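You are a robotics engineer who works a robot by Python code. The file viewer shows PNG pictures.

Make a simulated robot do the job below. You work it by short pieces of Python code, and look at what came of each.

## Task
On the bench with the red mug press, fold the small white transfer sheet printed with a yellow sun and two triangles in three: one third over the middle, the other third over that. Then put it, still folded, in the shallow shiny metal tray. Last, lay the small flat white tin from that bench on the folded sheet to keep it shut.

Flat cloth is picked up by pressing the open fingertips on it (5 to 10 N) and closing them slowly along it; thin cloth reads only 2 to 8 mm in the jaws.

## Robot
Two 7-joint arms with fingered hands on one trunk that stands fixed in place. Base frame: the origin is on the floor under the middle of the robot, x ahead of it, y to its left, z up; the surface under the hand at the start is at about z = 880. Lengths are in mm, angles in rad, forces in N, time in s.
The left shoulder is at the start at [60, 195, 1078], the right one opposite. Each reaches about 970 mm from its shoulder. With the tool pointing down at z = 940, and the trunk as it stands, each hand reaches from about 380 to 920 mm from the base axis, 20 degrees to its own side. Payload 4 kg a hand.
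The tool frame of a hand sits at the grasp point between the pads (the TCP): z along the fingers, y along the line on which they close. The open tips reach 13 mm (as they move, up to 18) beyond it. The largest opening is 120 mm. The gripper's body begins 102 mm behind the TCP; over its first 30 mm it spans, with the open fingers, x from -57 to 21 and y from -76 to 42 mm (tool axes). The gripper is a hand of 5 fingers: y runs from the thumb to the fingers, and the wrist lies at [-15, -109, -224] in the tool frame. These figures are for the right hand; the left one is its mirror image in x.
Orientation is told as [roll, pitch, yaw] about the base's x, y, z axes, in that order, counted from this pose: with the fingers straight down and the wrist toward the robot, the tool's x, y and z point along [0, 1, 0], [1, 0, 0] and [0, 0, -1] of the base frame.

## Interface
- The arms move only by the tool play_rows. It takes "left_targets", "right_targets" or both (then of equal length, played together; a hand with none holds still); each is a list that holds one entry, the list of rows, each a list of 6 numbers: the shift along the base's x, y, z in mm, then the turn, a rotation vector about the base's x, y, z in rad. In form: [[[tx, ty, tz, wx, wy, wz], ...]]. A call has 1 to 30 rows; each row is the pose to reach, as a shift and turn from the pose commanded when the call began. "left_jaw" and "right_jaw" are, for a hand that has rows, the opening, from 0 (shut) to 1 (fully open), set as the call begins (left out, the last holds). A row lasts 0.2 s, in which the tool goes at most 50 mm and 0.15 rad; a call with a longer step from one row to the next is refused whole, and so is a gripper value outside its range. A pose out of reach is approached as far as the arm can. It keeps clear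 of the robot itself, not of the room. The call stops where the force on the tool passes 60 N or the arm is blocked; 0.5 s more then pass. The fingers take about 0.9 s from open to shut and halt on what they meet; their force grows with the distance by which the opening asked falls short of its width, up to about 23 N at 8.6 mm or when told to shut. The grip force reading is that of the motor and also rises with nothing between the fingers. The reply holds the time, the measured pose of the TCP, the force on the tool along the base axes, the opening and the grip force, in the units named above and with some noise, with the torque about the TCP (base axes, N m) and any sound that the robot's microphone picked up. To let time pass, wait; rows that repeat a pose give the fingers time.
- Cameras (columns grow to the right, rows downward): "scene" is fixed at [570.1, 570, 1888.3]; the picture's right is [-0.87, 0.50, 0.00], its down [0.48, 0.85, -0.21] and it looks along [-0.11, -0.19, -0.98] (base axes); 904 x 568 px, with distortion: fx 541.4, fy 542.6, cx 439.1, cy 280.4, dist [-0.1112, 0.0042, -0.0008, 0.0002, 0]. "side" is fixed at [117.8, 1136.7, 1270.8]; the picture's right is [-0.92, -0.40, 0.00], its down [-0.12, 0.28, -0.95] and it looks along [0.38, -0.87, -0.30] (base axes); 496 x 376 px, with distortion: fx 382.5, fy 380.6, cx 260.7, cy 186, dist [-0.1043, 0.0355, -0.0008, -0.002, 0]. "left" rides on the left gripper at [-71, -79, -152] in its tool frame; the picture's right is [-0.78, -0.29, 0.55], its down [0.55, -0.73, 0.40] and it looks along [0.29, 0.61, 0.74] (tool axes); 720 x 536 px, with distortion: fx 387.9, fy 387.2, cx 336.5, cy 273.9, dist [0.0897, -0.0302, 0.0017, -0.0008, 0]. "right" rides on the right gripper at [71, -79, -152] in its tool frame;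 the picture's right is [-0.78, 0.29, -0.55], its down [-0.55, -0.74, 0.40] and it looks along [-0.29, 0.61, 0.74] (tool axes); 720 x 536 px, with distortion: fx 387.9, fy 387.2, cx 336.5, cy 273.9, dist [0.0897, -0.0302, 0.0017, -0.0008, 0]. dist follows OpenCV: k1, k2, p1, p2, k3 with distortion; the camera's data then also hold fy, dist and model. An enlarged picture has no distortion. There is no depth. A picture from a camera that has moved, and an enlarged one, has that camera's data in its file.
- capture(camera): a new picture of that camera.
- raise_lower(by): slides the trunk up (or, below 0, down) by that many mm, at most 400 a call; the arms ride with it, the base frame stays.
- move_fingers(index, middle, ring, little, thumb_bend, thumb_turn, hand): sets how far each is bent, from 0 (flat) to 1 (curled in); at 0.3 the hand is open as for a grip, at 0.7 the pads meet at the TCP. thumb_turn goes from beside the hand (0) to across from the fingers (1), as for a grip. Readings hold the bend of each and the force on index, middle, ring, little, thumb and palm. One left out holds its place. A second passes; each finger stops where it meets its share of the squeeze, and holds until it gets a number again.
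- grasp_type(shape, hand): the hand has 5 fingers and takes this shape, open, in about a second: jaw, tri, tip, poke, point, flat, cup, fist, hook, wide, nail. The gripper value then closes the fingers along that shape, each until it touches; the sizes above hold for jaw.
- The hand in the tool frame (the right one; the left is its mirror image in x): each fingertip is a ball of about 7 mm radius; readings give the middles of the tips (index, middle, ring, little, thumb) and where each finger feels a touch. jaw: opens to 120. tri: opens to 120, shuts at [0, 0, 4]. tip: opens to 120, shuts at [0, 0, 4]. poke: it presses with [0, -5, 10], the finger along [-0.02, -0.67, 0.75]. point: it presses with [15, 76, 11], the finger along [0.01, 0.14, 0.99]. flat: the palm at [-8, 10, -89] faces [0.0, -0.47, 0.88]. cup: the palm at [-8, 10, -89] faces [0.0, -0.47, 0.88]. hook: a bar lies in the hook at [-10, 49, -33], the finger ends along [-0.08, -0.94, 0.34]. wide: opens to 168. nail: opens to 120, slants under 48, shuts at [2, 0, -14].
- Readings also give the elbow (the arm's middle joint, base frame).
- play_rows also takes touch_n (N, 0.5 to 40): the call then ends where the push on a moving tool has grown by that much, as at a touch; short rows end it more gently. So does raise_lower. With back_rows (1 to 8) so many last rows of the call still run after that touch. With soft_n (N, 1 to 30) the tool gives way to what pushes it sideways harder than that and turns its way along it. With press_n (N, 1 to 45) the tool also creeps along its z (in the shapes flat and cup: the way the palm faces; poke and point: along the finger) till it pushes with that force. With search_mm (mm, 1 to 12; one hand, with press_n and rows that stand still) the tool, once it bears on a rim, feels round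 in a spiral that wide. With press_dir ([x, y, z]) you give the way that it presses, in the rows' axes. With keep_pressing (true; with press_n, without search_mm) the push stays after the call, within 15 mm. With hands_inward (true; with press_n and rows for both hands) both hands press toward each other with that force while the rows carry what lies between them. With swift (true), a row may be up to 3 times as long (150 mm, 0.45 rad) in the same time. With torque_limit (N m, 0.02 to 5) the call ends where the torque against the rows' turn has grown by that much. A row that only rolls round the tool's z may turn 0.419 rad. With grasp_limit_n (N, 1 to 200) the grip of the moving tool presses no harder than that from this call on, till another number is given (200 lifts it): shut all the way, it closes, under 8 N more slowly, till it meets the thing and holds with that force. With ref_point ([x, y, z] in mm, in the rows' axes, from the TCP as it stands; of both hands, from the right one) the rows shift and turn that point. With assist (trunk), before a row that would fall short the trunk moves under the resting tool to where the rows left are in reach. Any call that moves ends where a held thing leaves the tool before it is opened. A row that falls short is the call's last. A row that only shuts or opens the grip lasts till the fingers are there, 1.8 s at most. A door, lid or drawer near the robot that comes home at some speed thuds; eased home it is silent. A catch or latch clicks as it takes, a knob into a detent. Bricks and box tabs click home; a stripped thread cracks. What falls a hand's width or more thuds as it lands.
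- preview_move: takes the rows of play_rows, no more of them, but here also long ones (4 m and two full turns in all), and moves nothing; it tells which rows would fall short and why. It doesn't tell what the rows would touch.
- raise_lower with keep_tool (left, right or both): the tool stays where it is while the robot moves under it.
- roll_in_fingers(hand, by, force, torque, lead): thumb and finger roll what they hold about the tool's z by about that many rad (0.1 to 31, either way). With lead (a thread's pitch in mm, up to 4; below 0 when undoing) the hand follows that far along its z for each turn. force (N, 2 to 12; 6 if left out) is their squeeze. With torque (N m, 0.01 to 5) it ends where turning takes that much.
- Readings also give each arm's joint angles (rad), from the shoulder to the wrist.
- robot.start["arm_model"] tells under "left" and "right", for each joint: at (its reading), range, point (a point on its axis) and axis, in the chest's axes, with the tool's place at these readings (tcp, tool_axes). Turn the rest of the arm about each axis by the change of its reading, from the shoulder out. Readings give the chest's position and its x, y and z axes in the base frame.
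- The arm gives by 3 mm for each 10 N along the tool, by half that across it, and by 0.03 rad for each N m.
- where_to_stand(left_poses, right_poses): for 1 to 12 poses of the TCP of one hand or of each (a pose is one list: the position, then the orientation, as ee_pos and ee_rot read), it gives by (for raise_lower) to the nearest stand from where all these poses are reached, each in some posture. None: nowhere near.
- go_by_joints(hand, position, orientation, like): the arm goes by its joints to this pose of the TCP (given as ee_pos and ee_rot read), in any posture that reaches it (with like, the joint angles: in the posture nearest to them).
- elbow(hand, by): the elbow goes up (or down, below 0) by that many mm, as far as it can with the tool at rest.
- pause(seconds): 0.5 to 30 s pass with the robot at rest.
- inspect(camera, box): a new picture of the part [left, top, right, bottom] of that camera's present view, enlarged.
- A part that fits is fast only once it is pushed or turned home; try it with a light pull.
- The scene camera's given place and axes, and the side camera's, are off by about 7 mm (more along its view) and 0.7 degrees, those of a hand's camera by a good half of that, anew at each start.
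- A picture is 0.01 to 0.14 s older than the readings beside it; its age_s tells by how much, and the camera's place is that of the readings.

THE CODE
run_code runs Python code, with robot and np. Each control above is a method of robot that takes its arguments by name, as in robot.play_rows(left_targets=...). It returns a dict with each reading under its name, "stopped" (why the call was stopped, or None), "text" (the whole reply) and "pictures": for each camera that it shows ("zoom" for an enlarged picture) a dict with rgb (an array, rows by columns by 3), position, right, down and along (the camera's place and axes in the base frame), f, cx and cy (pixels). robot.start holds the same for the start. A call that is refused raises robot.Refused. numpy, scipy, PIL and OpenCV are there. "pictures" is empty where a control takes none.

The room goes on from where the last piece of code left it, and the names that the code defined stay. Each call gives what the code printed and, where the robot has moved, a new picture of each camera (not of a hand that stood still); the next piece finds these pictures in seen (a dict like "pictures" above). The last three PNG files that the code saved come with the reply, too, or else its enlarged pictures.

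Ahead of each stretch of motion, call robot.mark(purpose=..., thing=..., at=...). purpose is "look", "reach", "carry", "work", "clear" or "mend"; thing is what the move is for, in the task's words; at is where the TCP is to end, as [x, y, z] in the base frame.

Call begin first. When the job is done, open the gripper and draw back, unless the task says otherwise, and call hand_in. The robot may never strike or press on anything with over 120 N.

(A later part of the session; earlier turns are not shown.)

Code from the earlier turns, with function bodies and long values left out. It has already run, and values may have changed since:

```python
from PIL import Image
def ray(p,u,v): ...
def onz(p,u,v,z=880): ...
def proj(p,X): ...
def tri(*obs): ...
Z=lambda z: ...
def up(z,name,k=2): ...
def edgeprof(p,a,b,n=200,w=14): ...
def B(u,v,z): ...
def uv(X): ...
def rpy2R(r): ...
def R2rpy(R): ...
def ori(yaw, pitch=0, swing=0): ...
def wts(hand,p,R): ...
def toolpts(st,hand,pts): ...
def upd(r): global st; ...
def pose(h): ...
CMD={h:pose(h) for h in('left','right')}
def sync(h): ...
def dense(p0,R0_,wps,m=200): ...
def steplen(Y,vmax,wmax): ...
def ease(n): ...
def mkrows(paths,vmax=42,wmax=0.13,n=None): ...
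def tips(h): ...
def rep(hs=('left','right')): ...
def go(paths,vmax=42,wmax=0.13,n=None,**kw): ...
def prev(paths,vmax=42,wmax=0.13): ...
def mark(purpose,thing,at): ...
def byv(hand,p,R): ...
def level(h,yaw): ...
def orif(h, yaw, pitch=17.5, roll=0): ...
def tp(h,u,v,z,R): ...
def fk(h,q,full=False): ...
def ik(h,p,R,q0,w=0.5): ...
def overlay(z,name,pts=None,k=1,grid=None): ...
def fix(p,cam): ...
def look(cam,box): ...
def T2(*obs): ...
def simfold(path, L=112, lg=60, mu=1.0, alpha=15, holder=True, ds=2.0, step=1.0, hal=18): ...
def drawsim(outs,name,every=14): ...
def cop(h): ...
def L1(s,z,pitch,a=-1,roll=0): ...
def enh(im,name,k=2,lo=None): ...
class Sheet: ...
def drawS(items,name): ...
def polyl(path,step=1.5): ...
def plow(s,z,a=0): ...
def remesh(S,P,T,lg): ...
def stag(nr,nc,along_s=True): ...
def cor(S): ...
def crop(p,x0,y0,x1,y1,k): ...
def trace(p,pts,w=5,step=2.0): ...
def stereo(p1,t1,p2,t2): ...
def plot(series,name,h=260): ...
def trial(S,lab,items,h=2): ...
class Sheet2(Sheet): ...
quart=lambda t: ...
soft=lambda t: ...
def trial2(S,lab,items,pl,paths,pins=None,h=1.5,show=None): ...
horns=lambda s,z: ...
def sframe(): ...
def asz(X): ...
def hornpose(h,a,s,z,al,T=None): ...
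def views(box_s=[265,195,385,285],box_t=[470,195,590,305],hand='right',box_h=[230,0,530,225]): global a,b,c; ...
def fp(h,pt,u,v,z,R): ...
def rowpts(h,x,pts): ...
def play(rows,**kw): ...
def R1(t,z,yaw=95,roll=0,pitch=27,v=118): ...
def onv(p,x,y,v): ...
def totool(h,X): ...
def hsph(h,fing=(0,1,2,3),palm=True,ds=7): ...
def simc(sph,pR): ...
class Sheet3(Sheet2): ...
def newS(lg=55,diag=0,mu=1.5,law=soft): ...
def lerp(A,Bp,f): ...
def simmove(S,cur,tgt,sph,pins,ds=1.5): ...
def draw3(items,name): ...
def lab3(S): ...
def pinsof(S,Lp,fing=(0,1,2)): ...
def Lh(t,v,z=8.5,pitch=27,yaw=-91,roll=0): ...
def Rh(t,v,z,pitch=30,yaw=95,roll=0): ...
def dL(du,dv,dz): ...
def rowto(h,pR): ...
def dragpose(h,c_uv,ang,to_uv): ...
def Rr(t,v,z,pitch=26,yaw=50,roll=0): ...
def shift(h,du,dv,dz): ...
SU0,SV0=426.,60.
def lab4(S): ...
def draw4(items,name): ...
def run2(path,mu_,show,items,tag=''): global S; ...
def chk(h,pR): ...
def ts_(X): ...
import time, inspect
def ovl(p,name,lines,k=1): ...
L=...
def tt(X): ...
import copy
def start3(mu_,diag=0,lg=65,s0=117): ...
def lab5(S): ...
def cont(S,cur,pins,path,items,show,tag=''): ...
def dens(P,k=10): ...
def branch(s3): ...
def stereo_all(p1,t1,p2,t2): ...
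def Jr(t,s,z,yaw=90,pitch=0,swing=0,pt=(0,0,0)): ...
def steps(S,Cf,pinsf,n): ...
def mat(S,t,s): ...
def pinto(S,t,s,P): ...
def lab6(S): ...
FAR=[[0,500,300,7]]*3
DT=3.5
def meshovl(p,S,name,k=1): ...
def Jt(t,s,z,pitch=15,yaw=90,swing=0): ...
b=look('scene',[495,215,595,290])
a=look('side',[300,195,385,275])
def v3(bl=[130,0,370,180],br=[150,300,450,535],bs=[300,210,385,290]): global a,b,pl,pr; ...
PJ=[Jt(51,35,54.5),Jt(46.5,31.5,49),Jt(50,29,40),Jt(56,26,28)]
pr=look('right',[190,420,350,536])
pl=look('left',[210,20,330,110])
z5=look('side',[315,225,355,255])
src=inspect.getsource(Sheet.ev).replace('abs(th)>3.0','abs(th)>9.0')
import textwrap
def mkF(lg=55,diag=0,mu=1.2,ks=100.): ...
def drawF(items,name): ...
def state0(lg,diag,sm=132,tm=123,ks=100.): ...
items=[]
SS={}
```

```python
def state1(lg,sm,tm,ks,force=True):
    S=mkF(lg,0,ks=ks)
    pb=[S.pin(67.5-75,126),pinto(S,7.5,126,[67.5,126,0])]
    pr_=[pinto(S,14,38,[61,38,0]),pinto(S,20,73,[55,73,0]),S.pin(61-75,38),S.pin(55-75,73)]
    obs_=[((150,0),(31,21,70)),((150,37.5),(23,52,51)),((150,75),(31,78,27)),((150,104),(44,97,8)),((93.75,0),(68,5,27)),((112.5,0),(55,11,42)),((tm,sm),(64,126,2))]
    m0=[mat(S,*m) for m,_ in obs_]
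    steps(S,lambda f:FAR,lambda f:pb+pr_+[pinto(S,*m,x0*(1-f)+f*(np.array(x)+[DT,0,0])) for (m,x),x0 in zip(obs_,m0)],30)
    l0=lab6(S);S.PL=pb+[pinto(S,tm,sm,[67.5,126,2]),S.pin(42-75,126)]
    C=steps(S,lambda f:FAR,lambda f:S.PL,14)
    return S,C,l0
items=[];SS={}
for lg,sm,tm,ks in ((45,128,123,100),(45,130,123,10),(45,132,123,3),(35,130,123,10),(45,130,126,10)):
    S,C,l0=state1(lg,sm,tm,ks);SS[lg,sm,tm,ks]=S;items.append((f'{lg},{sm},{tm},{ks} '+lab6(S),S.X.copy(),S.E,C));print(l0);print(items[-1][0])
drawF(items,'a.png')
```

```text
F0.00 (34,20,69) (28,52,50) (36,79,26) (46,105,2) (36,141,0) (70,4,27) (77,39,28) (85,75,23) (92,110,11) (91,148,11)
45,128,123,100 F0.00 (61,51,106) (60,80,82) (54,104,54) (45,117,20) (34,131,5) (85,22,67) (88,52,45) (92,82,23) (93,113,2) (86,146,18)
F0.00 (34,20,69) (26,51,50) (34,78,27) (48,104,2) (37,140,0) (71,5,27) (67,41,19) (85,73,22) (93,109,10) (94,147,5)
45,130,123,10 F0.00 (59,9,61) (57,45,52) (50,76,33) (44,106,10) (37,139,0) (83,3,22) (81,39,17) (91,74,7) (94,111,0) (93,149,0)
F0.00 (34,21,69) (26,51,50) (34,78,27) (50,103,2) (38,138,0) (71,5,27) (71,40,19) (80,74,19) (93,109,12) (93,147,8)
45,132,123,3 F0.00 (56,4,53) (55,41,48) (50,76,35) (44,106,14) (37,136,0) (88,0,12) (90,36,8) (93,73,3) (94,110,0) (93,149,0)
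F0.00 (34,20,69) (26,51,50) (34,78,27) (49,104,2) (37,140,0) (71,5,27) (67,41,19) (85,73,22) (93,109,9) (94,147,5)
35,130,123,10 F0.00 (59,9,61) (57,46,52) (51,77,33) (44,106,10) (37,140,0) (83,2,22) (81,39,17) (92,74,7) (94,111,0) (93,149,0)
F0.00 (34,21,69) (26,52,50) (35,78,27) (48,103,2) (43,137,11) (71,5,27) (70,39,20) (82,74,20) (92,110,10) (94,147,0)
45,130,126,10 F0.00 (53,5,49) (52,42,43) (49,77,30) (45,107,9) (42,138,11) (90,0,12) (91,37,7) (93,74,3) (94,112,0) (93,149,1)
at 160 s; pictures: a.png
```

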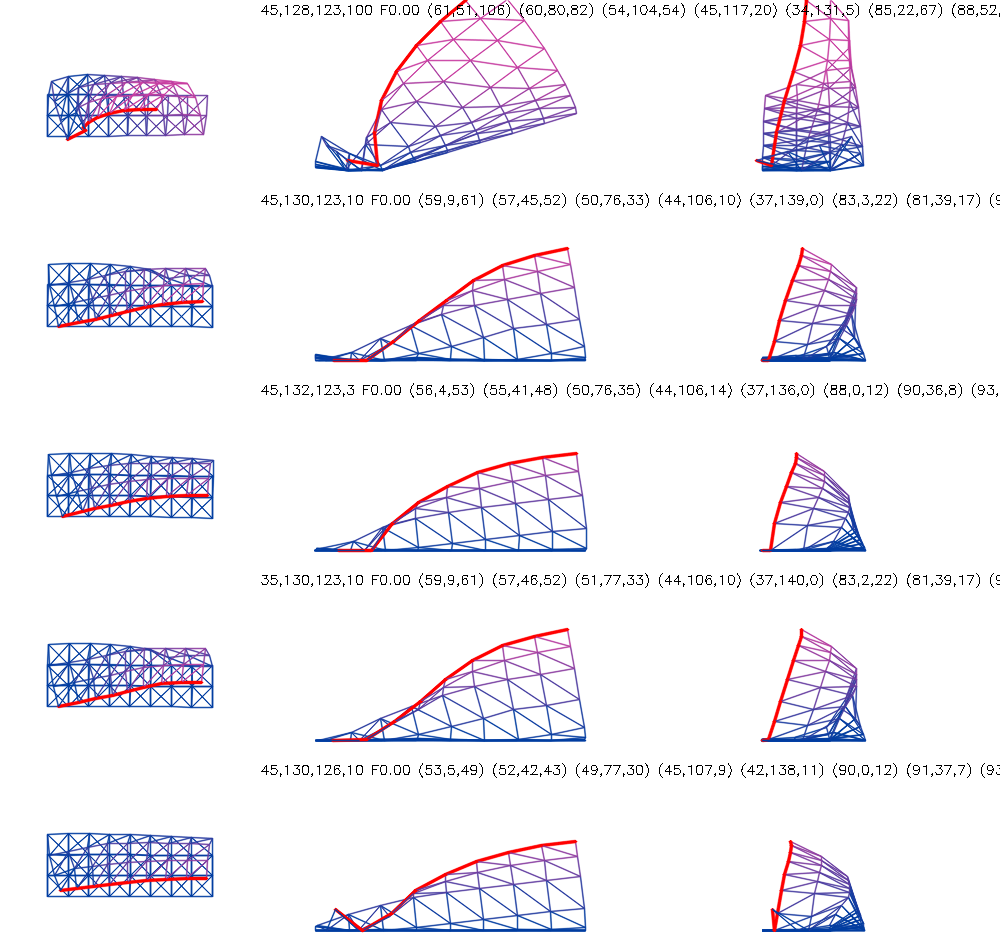

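```python
def caps(p,q,r,n=4): return [[*(np.array(p)*(1-f)+np.array(q)*f),r] for f in np.linspace(0,1,n)]
def toS(C): C=np.array(C,float).copy();C[:,0]+=DT-75;C[:,2]-=.5;return C
LM=caps((85,116,15.7),(81,150,32),7.5,5)
LI_=caps((64.2,126.2,8.3),(60,155,25),7.3,4)
def state2(lg,sm,tm,ks,mu=1.2):
    S=mkF(lg,0,ks=ks,mu=mu)
    pb=[S.pin(67.5-75,126),pinto(S,7.5,126,[67.5,126,0])]
    pr_=[pinto(S,14,38,[61,38,0]),pinto(S,20,73,[55,73,0]),S.pin(61-75,38),S.pin(55-75,73)]
    obs_=[((150,0),(31,21,70)),((150,37.5),(23,52,51)),((150,75),(31,78,27)),((150,104),(44,97,8)),((93.75,0),(68,5,27)),((112.5,0),(55,11,42)),((93.75,37.5),(70,41,27)),((tm,sm),(64,126,2))]
    m0=[mat(S,*m) for m,_ in obs_]
    steps(S,lambda f:toS(np.array(LM)+[12*(1-f),0,0,0]),lambda f:pb+pr_+[pinto(S,*m,x0*(1-f)+f*(np.array(x)+[DT,0,0])) for (m,x),x0 in zip(obs_,m0)],30)
    l0=lab6(S);S.PL=pb+[pinto(S,tm,sm,[67.5,126,2]),S.pin(42-75,126)]
    C=steps(S,lambda f:toS(LM),lambda f:S.PL,14)
    return S,C,l0
items=[];SS={}
for lg,sm,tm,ks in ((45,130,123,10),(45,130,120,10),(45,128,118,10),(45,132,120,5),(45,128,120,30)):
    S,C,l0=state2(lg,sm,tm,ks);SS[lg,sm,tm,ks]=S;items.append((f'{lg},{sm},{tm},{ks} '+lab6(S),S.X.copy(),S.E,C));print(l0);print(items[-1][0])
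drawF(items,'a.png')
```

```text
F33.12 (34,20,69) (26,51,50) (35,78,27) (48,104,2) (37,140,0) (71,5,27) (73,40,26) (85,74,23) (92,108,6) (95,146,2)
45,130,123,10 F9.23 (29,18,65) (36,54,56) (39,87,40) (40,116,16) (39,144,0) (69,2,31) (79,37,24) (87,73,17) (93,108,6) (93,143,15)
F19.01 (34,20,69) (26,51,50) (34,78,26) (48,104,2) (35,139,0) (71,5,27) (73,40,26) (84,74,23) (92,108,8) (87,142,20)
45,130,120,10 F8.06 (46,10,60) (48,47,53) (47,82,41) (41,111,17) (33,136,7) (83,1,21) (87,38,15) (91,74,9) (93,111,3) (88,144,18)
F15.32 (34,20,69) (26,51,50) (35,78,27) (48,105,3) (33,140,0) (71,5,27) (73,40,26) (85,75,23) (91,110,8) (90,148,10)
45,128,118,10 F0.89 (45,6,48) (45,43,41) (42,78,29) (38,112,13) (34,146,0) (88,0,14) (90,37,10) (93,74,5) (92,112,7) (87,148,15)
F5.00 (34,21,69) (26,51,50) (34,78,26) (48,104,3) (35,139,0) (71,5,27) (73,40,26) (83,73,24) (92,107,9) (90,143,16)
45,132,120,5 F5.95 (31,24,76) (38,59,66) (41,92,47) (38,111,15) (35,138,9) (66,7,40) (72,43,30) (83,74,23) (91,108,8) (91,139,19)
F38.37 (35,20,69) (28,51,50) (36,78,27) (48,105,3) (36,142,0) (71,4,27) (73,40,25) (86,74,22) (92,110,9) (93,148,5)
45,128,120,30 F0.94 (47,3,43) (46,40,37) (43,76,26) (39,111,12) (36,146,6) (89,0,9) (91,36,5) (93,74,1) (93,111,0) (93,147,10)
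at 160 s; pictures: a.png
```

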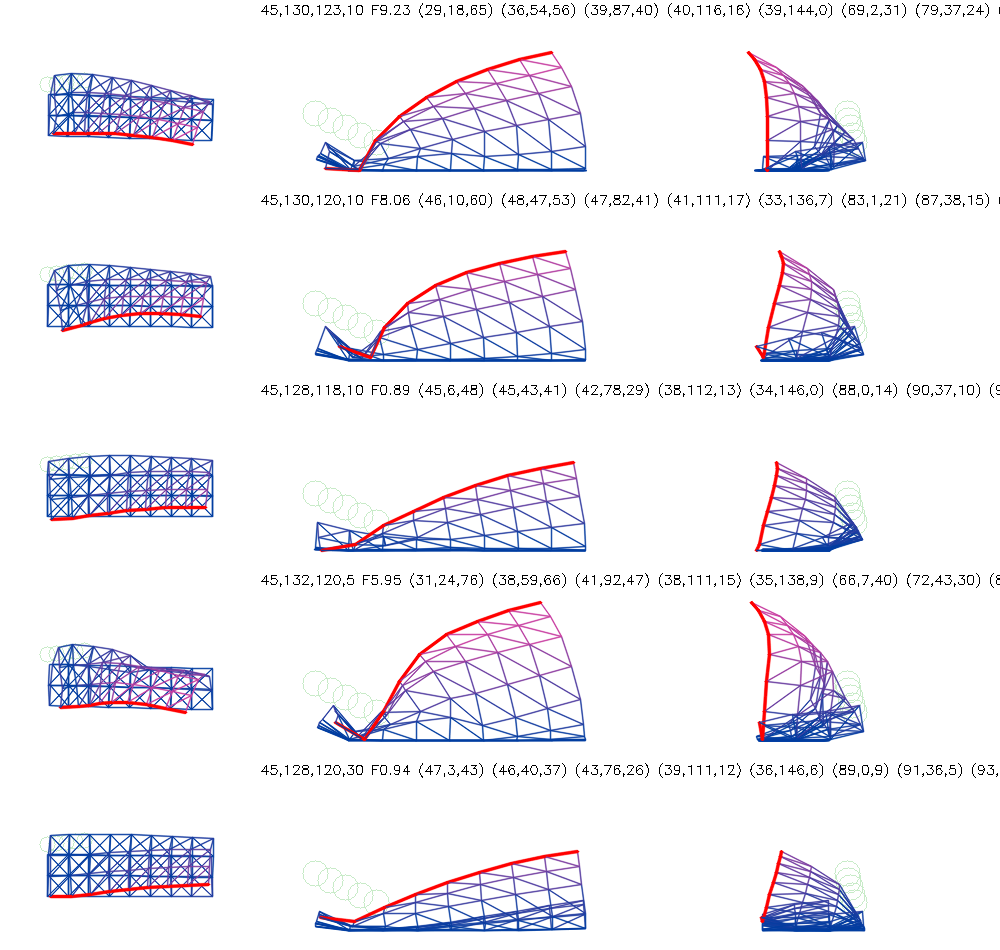

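```python
def jawC(t,s,z,pitch,span,yaw=90):
    # spheres for the right jaw with the THUMB tip at (t,s,z)
    h=span/2;T_=np.array([[5.5,h,4.6],[-11.2,h,3.5],[-26.7,h+.5,-.8],[.5,-h,4.6]]);R=ori(yaw,pitch)
    X=np.array([uv(R@(x-T_[3])) for x in T_])+[t,s,z];return np.c_[X,np.full(4,7.2)]
def jawF(t,s,z,pitch,span,yaw=90):
    C=jawC(0,0,0,pitch,span,yaw);C[:,:3]+=np.array([t,s,z])-C[0,:3];return C
def seq(S,Cs,pins,items,tag,show=None,ds=1.5):
    for k in range(1,len(Cs)):
        c0,c1=toS(Cs[k-1]),toS(Cs[k]);n=max(2,int(np.linalg.norm((c1-c0)[:,:3],axis=1).max()/ds))
        pk=pins[k] if isinstance(pins,dict) else pins
        C=steps(S,lambda f:c0*(1-f)+c1*f,pk if callable(pk) else (lambda f:pk),n)
        if show is None or k in show:
            items.append((f'{tag}{k} '+lab6(S),S.X.copy(),S.E,C));print(items[-1][0],np.round([np.linalg.norm(f) for f in S.F[:4]],1) if S.con is not None else '')
S=copy.deepcopy(SS[45,130,123,10]);S.prevC=None;S.fr=[];items=[]
LMa=np.array(LM)
Cs=[np.r_[jawC(*x,15,77),LMa] for x in [(60,40,70),(51,35,58),(46.5,31.5,49),(50,29,40),(56,26,30)]]
seq(S,Cs,S.PL,items,'thumb',(2,4));SN=copy.deepcopy(S)
print([np.round(bw@S.X0[S.T[j]][:,:2]+[75,0]) for i,j,bw in zip(*S.con[:3]) if i==3])
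Cs=[np.r_[jawC(*x,15,77),LMa] for x in [(56,26,30),(60,24,18),(70,22,14),(76,22,8)]]
seq(S,Cs,S.PL,items,'on',)
drawF(items,'a.png')
```

```text
thumb2 F3.16 (36,12,45) (42,49,42) (49,86,41) (44,114,19) (37,130,14) (83,2,22) (87,38,15) (91,75,8) (94,111,0) (91,141,18) [0.  0.  0.  0.1]
thumb4 F2.78 (40,7,16) (43,44,20) (44,81,28) (44,115,19) (37,130,14) (87,1,19) (89,38,13) (92,75,6) (94,111,0) (91,141,18) [0.  0.  0.  0.2]
[array([129.,  21.])]
on1 F9.88 (46,6,0) (48,43,4) (45,77,19) (43,113,18) (37,128,14) (93,0,10) (93,38,7) (93,75,3) (94,112,0) (90,141,18) [0.  0.  0.  1.4]
on2 F0.79 (61,0,0) (56,37,0) (48,73,9) (43,109,15) (37,132,13) (94,0,4) (94,38,2) (94,75,1) (94,112,0) (90,141,18) [0.  0.  0.  0.8]
on3 F3.03 (71,-1,0) (62,35,0) (52,70,4) (43,106,11) (37,134,12) (95,0,1) (94,38,0) (94,75,0) (95,112,0) (90,142,18) [0. 0. 0. 3.]
at 160 s; pictures: a.png
```

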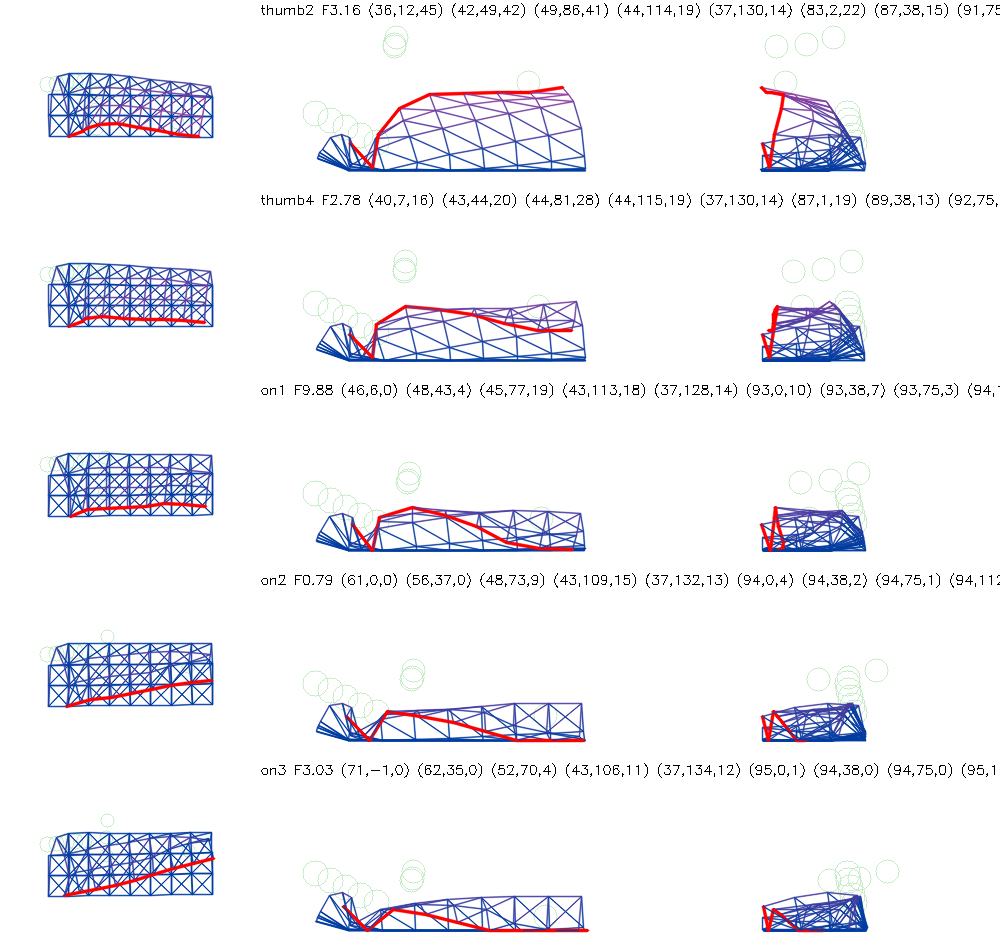

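```python
pl=look('left',[185,0,325,105]);overlay(pl,'c.png',pts=[])
pr=look('right',[170,300,410,536]);overlay(pr,'a.png',pts=[])
z5=look('side',[325,215,360,250]);overlay(z5,'b.png',pts=[],k=2)
```

```text
at 160 s; pictures: c.png, a.png, b.png
```

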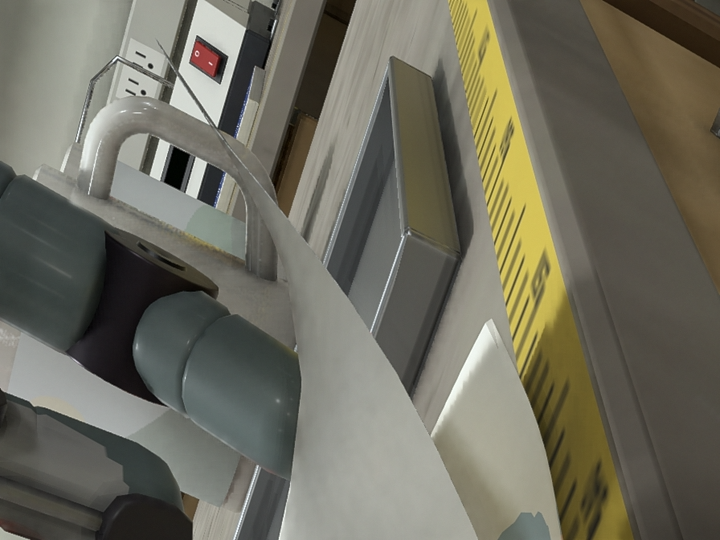

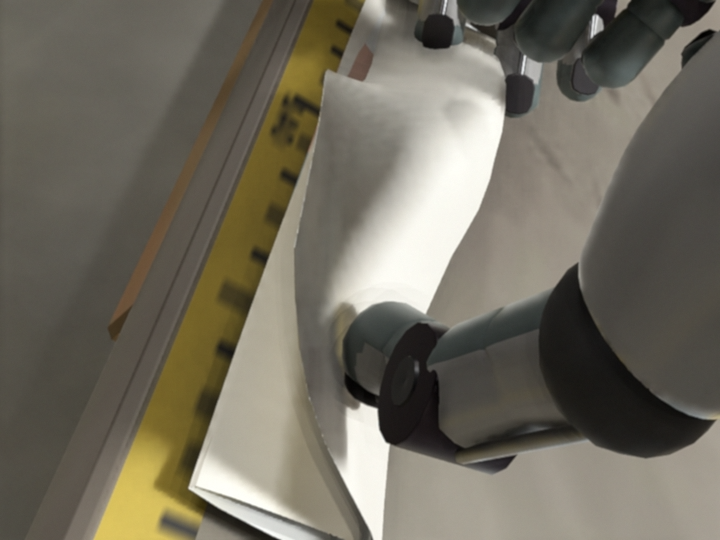

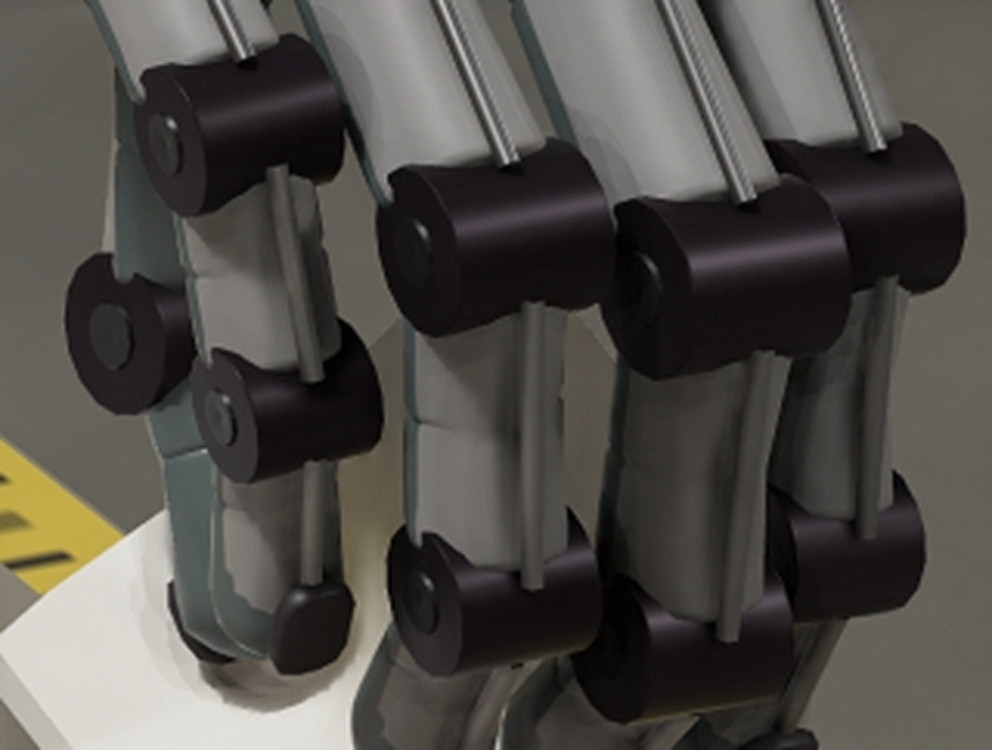

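```python
print('A',ts_(T2((pl,158,41),(z5,480/2,250/2))[0]),T2((pl,158,41),(z5,480/2,250/2))[1])
print([ts_(onv(pl,158,41,SV0+s_)) for s_ in (0,5,10,15)])
tl=np.array([(158,41),(190,95),(222,140),(265,195),(310,250),(350,305),(385,360),(420,420),(450,478),(478,538)],float)
tr=np.array([(372,538),(350,505),(325,450),(306,380),(297,310),(295,255),(305,190),(318,125),(327,72),(345,74),(365,80)],float)
stereo_all(pl,tl,pr,dens(tr))
print('nearV',ts_(T2((pl,490,320),(pr,191,487))[0]))
print('thumb',ts_(tips('right')[4]))
```

```text
A [21.7 18.  62. ] [3.2, 3.2]
[array([23.2,  0. , 65.1]), array([22.3,  5. , 65. ]), array([21.4, 10. , 64.9]), array([20.5, 15. , 64.8])]
[158.  41.] []
[190.  95.] []
[222. 140.] []
[265. 195.] []
[310. 250.] []
[350. 305.] []
[385. 360.] []
[420. 420.] []
[450. 478.] [[49.6, 36.4, 14.0], [41.5, 64.3, 18.0]]
[478. 538.] [[57.2, 31.2, 6.5], [39.3, 89.2, 16.1]]
nearV [39.   0.4 12.6]
thumb [56.4 26.1 29.9]
at 160 s; pictures: none, as the robot has not moved
```

```python
def planF(S,items,tag,i0=49,i1=53,sF=77):
    LMa=np.array(LM);up=np.array([0,4,30,0.])
    Cs=[np.r_[jawF(*x,-20,56),LMa] for x in [(i0,sF,58),(i0,sF,36),((i0+i1)/2,sF,18)]]
    seq(S,Cs,S.PL,items,tag+'a',(2,))
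    basep=[S.PL[0],S.PL[3]]
    Cs=[np.r_[jawF(*x,-20,56),LMa+up*f] for x,f in [(((i0+i1)/2,sF,18),0),((i1,sF,12),.3),((i1,sF,7.3),1)]]
    seq(S,Cs,{1:[],2:[]},items,tag+'b',(2,))
    Cs=[np.r_[jawF(i1,sF,7.3,p_,56),LMa+up] for p_ in (-20,-10,0)]
    seq(S,Cs,[],items,tag+'c',(2,))
items=[]
for key in ((45,130,123,10),(45,132,120,5)):
    S=copy.deepcopy(SS[key]);S.prevC=None;S.fr=[];planF(S,items,str(key[1]))
drawF(items,'a.png')
```

```text
130a2 F4.71 (38,8,2) (42,45,2) (49,82,0) (44,113,18) (36,128,13) (91,1,13) (93,38,7) (94,75,2) (94,112,0) (90,141,18) [0.  4.7 0.3 0. ]
130b2 F23.49 (45,4,0) (46,41,0) (47,79,0) (48,116,0) (48,154,0) (101,3,0) (102,40,0) (103,78,0) (104,115,0) (105,153,0) [23.5  0.   0.   0. ]
130c2 F24.25 (45,4,0) (46,41,0) (47,79,0) (48,116,0) (48,154,0) (101,3,0) (102,40,0) (103,78,0) (104,115,0) (105,153,0) [23.5  0.   0.  24.3]
132a2 F2.48 (37,9,0) (43,45,3) (50,82,4) (43,100,7) (35,127,15) (91,0,8) (93,37,3) (94,74,0) (94,111,0) (89,140,19) [0.  1.9 2.5 0. ]
132b2 F27.21 (45,3,0) (46,41,0) (48,78,0) (50,115,0) (52,153,0) (101,0,0) (103,38,0) (104,75,0) (106,113,0) (108,150,0) [27.2  0.   0.   0. ]
132c2 F28.41 (44,3,0) (46,41,0) (48,78,0) (50,116,0) (52,153,0) (101,0,0) (103,38,0) (104,75,0) (106,113,0) (108,150,0) [27.1  0.   0.  28.4]
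at 160 s; pictures: a.png
```

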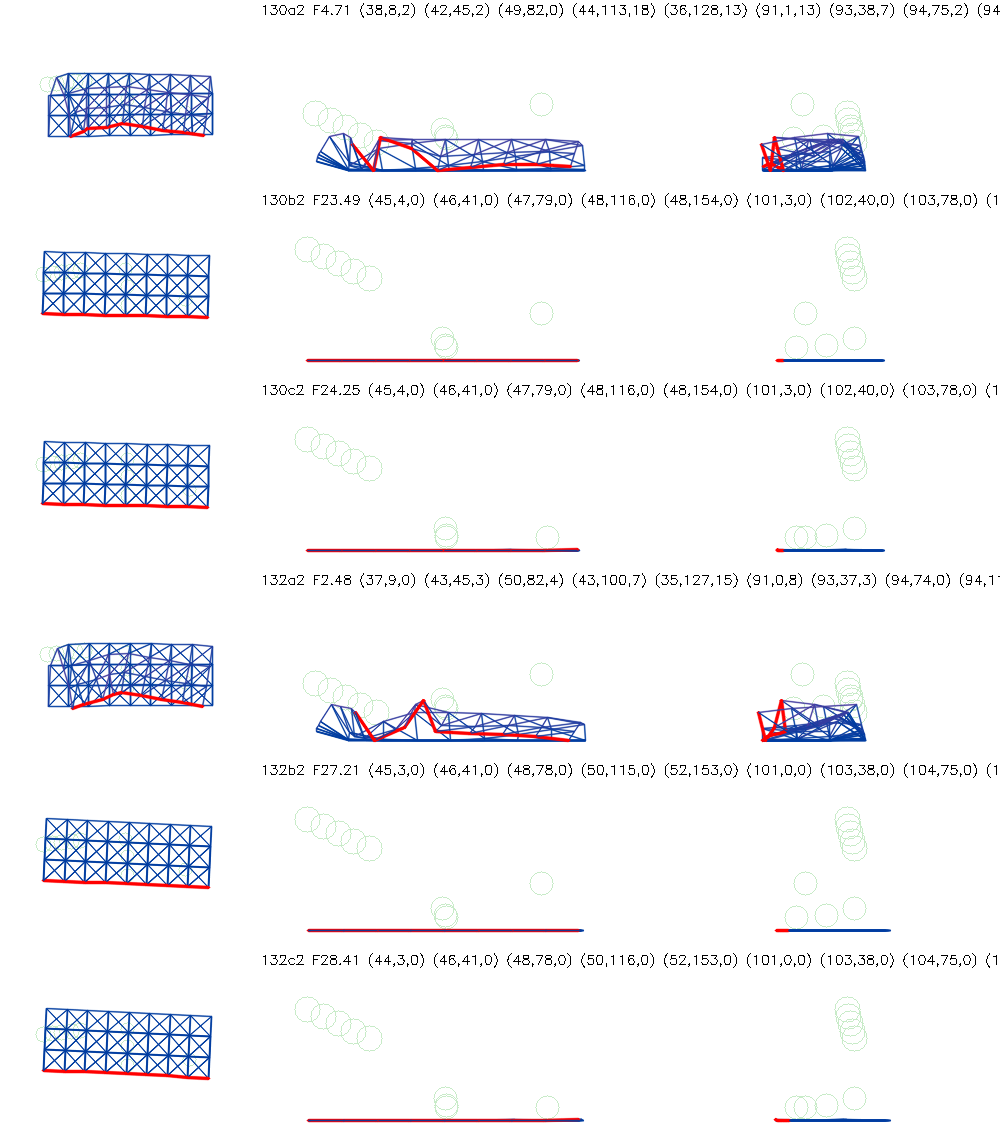

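```python
IX=np.array([5.5,28,4.6])
def Ji(t,s,z,pitch=-18,yaw=90,swing=0): return Jr(t,s,z,yaw,pitch,swing,IX)
print(ts_(uv(CMD['right'][0]+CMD['right'][1]@IX)))
PJ=[Ji(52,86,52,pitch=0),Ji(51,79,47,pitch=-14),Ji(51,77,36),Ji(52,77,21)]
prev({'right':PJ},vmax=12,wmax=.11)
mark('work','transfer sheet',PJ[-1][0])
r=go({'right':PJ[:2]},vmax=12,wmax=.11,right_jaw=0.335)
r=go({'right':PJ[2:]},vmax=7)
rep(['right','left']);v3()
```

```text
[51.  91.  45.4]
9 every row is in reach
right fingertips at the last pose, as now bent (base frame): [[234.0, 442.0, 899.0], [246.0, 454.0, 900.0], [256.0, 467.0, 903.0], [262.0, 482.0, 917.0], [289.0, 394.0, 923.0]]
t 163.8 stopped None
right uvz [484.2 114.6 915.6] rot [-0.004, 0.309, 2.356] F [ 1.1 -1.3  3.6] open 38.1 ff [0.0, 0.0, 0.1, 0.0, 0.0, 0.1]
   tips [[478.2, 138.0, 903.4], [495.5, 139.1, 903.0], [510.8, 141.2, 906.8], [526.0, 149.1, 921.4], [484.4, 86.7, 920.4]]
left uvz [512.4 296.8 848.3] rot [0.461, -0.189, -0.835] F [-1.5 -0.5  7.5] open 202.5 ff [0.1, 0.0, 0.0, 0.1, 0.0, 0.2]
   tips [[488.6, 186.6, 887.3], [508.6, 175.1, 894.2], [529.4, 190.8, 898.6], [541.4, 213.7, 925.5], [376.0, 372.5, 866.5]]
at 164 s; pictures: scene, right, side, b.png, a.png, c.png
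```

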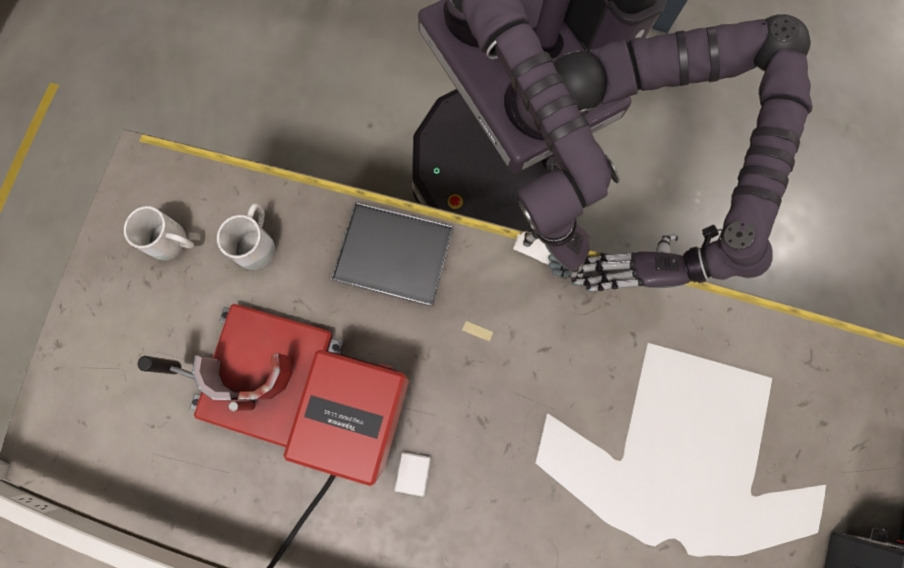

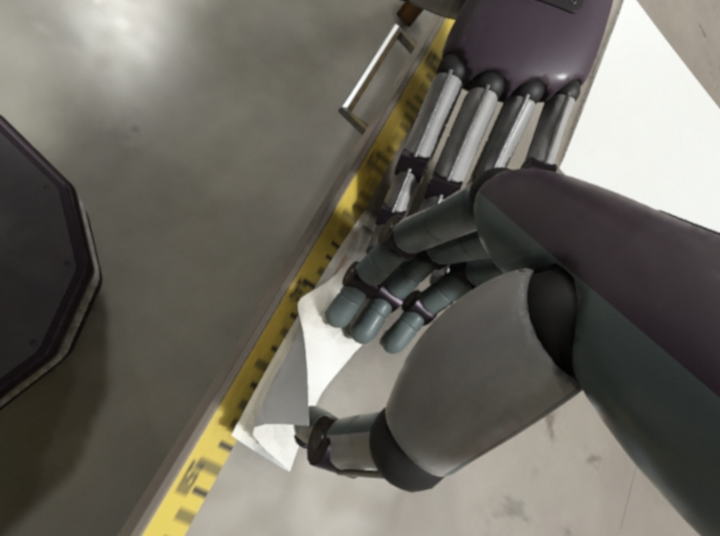

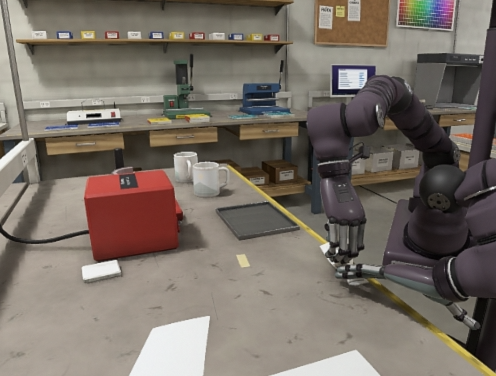

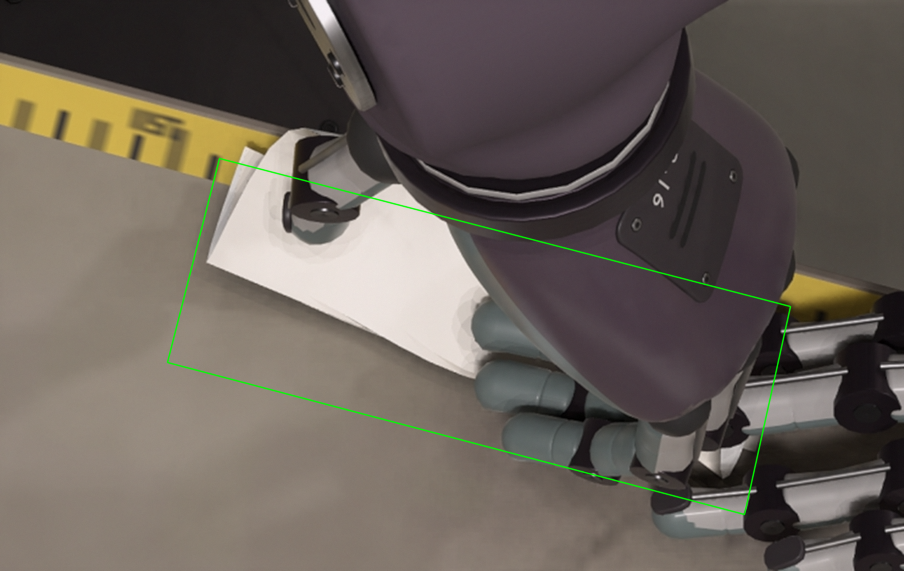

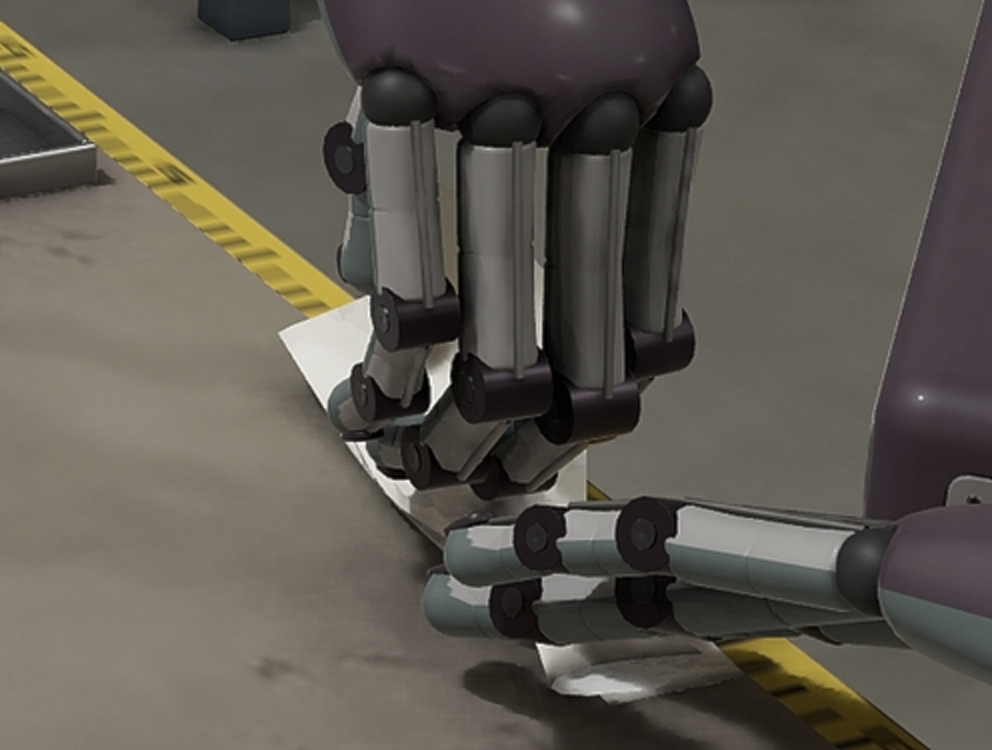

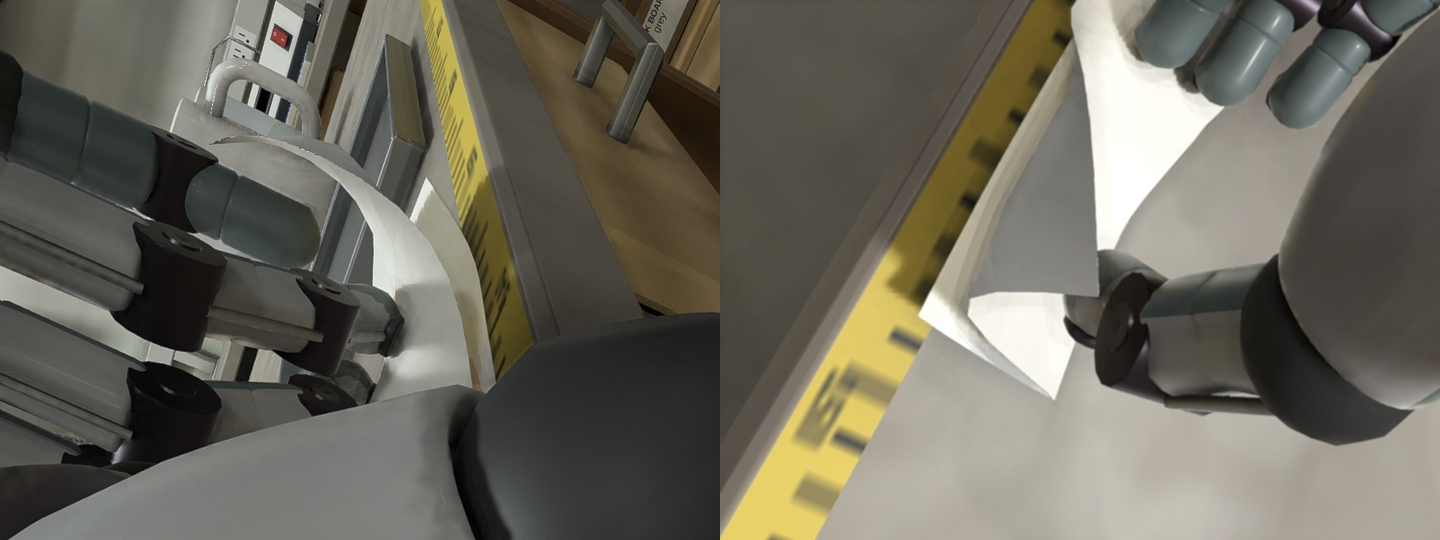

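```python
pr=look('right',[215,270,415,480]);overlay(pr,'a.png',pts=[])
pl=look('left',[185,25,305,145]);overlay(pl,'c.png',pts=[])
z4=look('scene',[505,222,560,265]);overlay(z4,'b.png',pts=[])
```

```text
at 164 s; pictures: a.png, c.png, b.png
```

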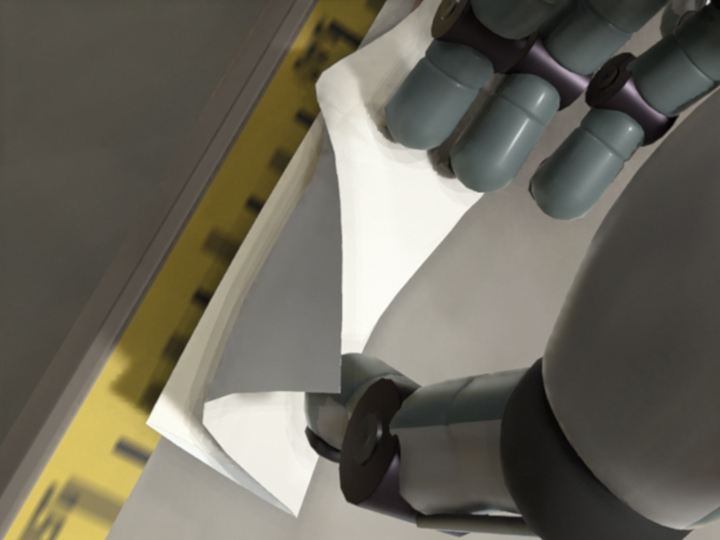

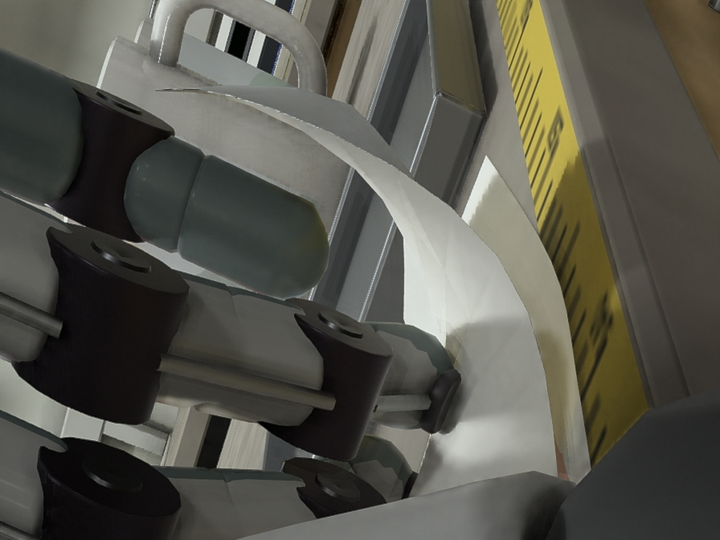

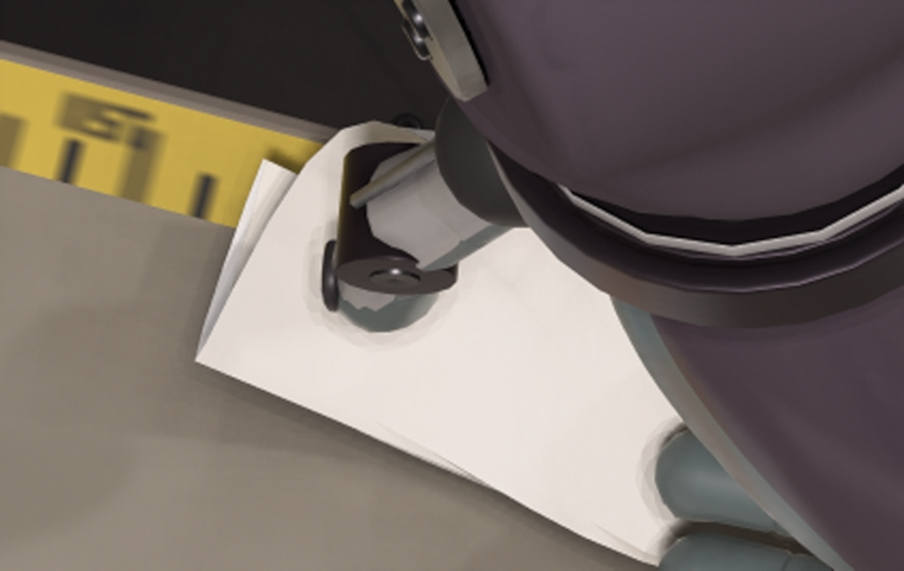

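```python
def state3(lg,sm,tm,ks,mu=1.2,hold=False):
    S=mkF(lg,0,ks=ks,mu=mu)
    pb=[S.pin(67.5-75,126),pinto(S,7.5,126,[67.5,126,0])]
    pr_=[pinto(S,14,38,[61,38,0]),pinto(S,20,73,[55,73,0]),S.pin(50-75,38),S.pin(55-75,73)]
    obs_=[((150,0),(22,13,64)),((150,37.5),(20,48,47)),((150,75),(31,78,25)),((150,104),(44,97,6)),((93.75,0),(59,3,24)),((75,0),(71,0,10)),((75,37.5),(72,38,6)),((93.75,37.5),(66,39,22)),((tm,sm),(64,126,2))]
    m0=[mat(S,*m) for m,_ in obs_]
    steps(S,lambda f:toS(np.array(LM)+[12*(1-f),0,0,0]),lambda f:pb+pr_+[pinto(S,*m,x0*(1-f)+f*(np.array(x)+[DT,0,0])) for (m,x),x0 in zip(obs_,m0)],30)
    l0=lab6(S);S.PL=pb+[pinto(S,tm,sm,[67.5,126,2]),S.pin(42-75,126),pinto(S,150,104,[47.5,97,2])]
    C=steps(S,lambda f:toS(LM),lambda f:S.PL,14)
    return S,C,l0
items=[];SS={}
for lg,sm,tm,ks in ((45,132,123,10),(35,132,123,10),(45,132,123,40),(35,133,122,40),(45,134,123,20)):
    S,C,l0=state3(lg,sm,tm,ks);SS[lg,sm,tm,ks]=S;items.append((f'{lg},{sm},{tm},{ks} '+lab6(S),S.X.copy(),S.E,C));print(l0);print(items[-1][0])
drawF(items,'a.png')
```

```text
F29.25 (25,13,63) (23,48,46) (34,78,24) (49,104,1) (38,140,0) (62,2,23) (69,39,22) (85,72,23) (92,107,7) (95,145,5)
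45,132,123,10 F9.37 (51,1,36) (49,38,31) (49,70,13) (46,105,0) (38,140,0) (80,1,20) (77,38,17) (90,72,9) (94,109,1) (94,147,2)
F37.09 (25,13,63) (23,48,46) (34,78,24) (48,103,0) (38,139,0) (62,2,23) (69,39,22) (84,73,24) (91,107,7) (95,145,2)
35,132,123,10 F13.63 (51,-1,25) (48,35,21) (50,70,8) (43,104,2) (38,141,0) (79,1,20) (74,38,18) (89,72,12) (94,108,5) (94,146,6)
F45.19 (26,13,63) (25,48,46) (35,78,25) (49,100,0) (38,136,0) (62,2,23) (69,39,22) (84,73,23) (90,107,8) (95,145,1)
45,132,123,40 F38.00 (65,-3,13) (58,32,12) (54,69,4) (43,104,3) (38,140,0) (83,1,15) (76,37,16) (89,71,7) (93,108,0) (94,147,0)
F41.45 (26,13,63) (25,48,46) (35,78,25) (49,101,0) (41,136,9) (62,2,23) (69,39,22) (85,72,23) (91,107,8) (94,145,1)
35,133,122,40 F32.02 (54,5,44) (51,41,36) (50,71,14) (46,105,0) (44,135,20) (84,3,24) (79,40,19) (91,74,9) (94,110,0) (92,139,17)
F43.13 (25,13,63) (24,48,46) (34,78,24) (49,104,1) (38,139,0) (62,2,23) (69,39,22) (84,72,24) (92,106,9) (95,144,6)
45,134,123,20 F14.40 (52,5,46) (50,41,36) (49,72,15) (45,105,1) (41,120,19) (83,3,23) (78,40,19) (91,74,9) (94,110,0) (92,139,17)
at 164 s; pictures: a.png
```

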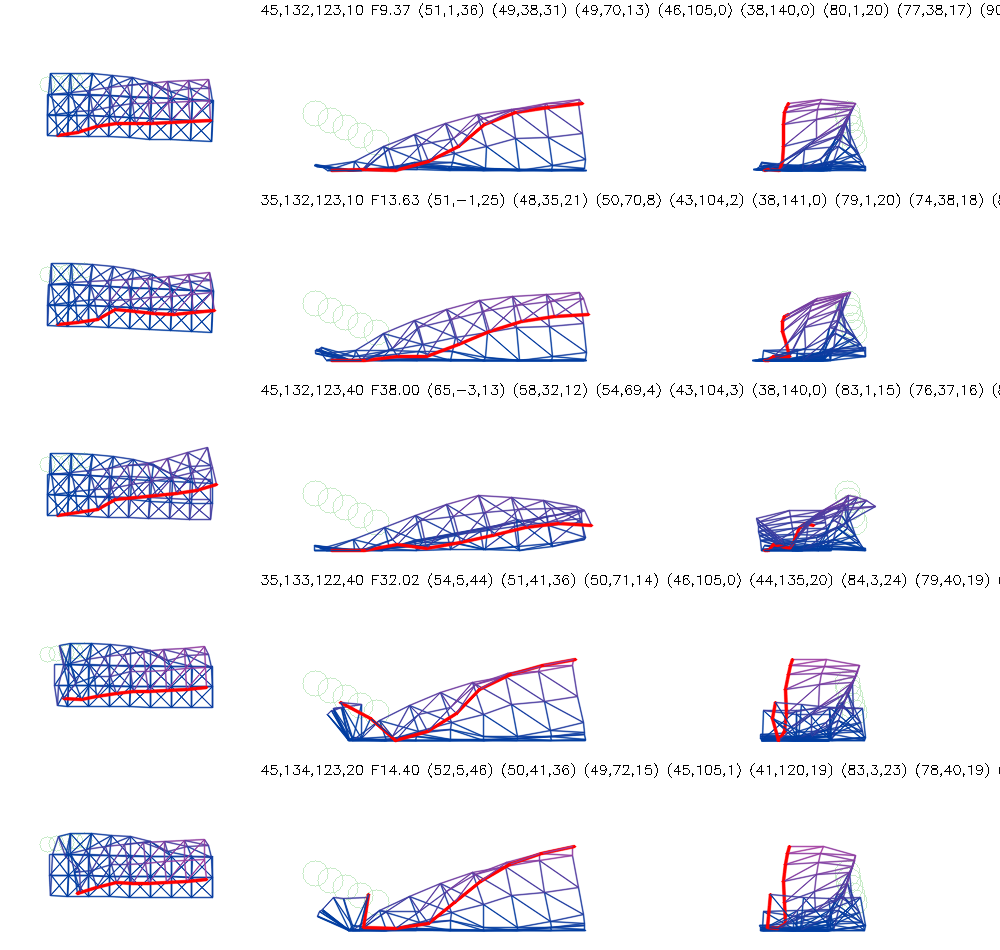

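```python
def TT(*o):
    X,e=T2(*o);return ts_(X).tolist(),e
print('A',TT((pl,156,91),(pr,340,393)))
print('V right',TT((pr,298,517),(z4,196,362)),TT((a,278/2,331/2),(z4,196,362)),TT((a,278/2,331/2),(pr,298,517)))
print('nearV',TT((pr,147,422),(z4,263,159)),TT((pr,147,422),(pl,487,155)))
tl=np.array([(156,91),(215,93),(262,108),(320,128),(375,155),(430,190),(480,235),(515,290),(540,355),(551,420),(556,472)],float)
tr=np.array([(340,393),(341,300),(341,220),(336,160),(325,120),(316,88),(325,70),(355,52),(395,28),(420,2)],float)
stereo_all(pl,tl,pr,dens(tr))
ts2=np.array([(340,393),(290,391),(240,392),(207,400),(203,415),(225,450),(262,485),(298,517)],float)
tq=np.array([(196,362),(235,275),(270,210),(300,170),(335,135),(375,121),(432,130)],float)
stereo_all(z4,tq,pr,dens(ts2))
tf=np.array([(298,517),(320,455),(365,352),(400,290),(445,235),(483,195)],float)
tq=np.array([(196,362),(290,402),(380,440),(490,490),(580,532),(655,565)],float)
stereo_all(z4,tq,pr,dens(tf))
```

```text
A ([45.1, 24.4, 67.1], [2.4, 2.4])
V right ([71.5, 3.6, 20.9], [0.9, 0.9]) ([68.6, 3.5, 14.3], [0.8, 0.8]) ([71.5, 5.7, 17.3], [2.3, 2.3])
nearV ([39.1, 6.0, 19.8], [1.1, 1.1]) ([37.0, 6.3, 16.8], [3.1, 3.1])
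[156.  91.] [[38.1, 42.9, 65.5], [30.1, 74.1, 64.5]]
[215.  93.] [[31.6, 56.3, 58.0], [28.3, 69.5, 57.9]]
[262. 108.] [[29.5, 61.4, 51.9], [28.0, 67.6, 52.0]]
[320. 128.] []
[375. 155.] []
[430. 190.] []
[480. 235.] []
[515. 290.] []
[540. 355.] [[40.5, 74.0, 7.9], [39.0, 79.0, 8.8]]
[551. 420.] [[50.3, 68.1, 1.8], [44.0, 87.6, 5.6]]
[556. 472.] [[60.6, 58.6, -3.9], [48.0, 94.7, 3.7]]
[196. 362.] []
[235. 275.] []
[270. 210.] []
[300. 170.] []
[335. 135.] [[41.4, 12.3, 45.2]]
[375. 121.] [[39.1, 17.0, 48.6]]
[432. 130.] [[44.4, 23.5, 66.0]]
[196. 362.] []
[290. 402.] [[72.2, 17.5, 16.4]]
[380. 440.] [[73.2, 31.6, 12.7]]
[490. 490.] [[75.3, 49.0, 9.6]]
[580. 532.] [[78.3, 62.8, 10.7]]
[655. 565.] [[81.0, 74.0, 13.3]]
at 164 s; pictures: none, as the robot has not moved
```

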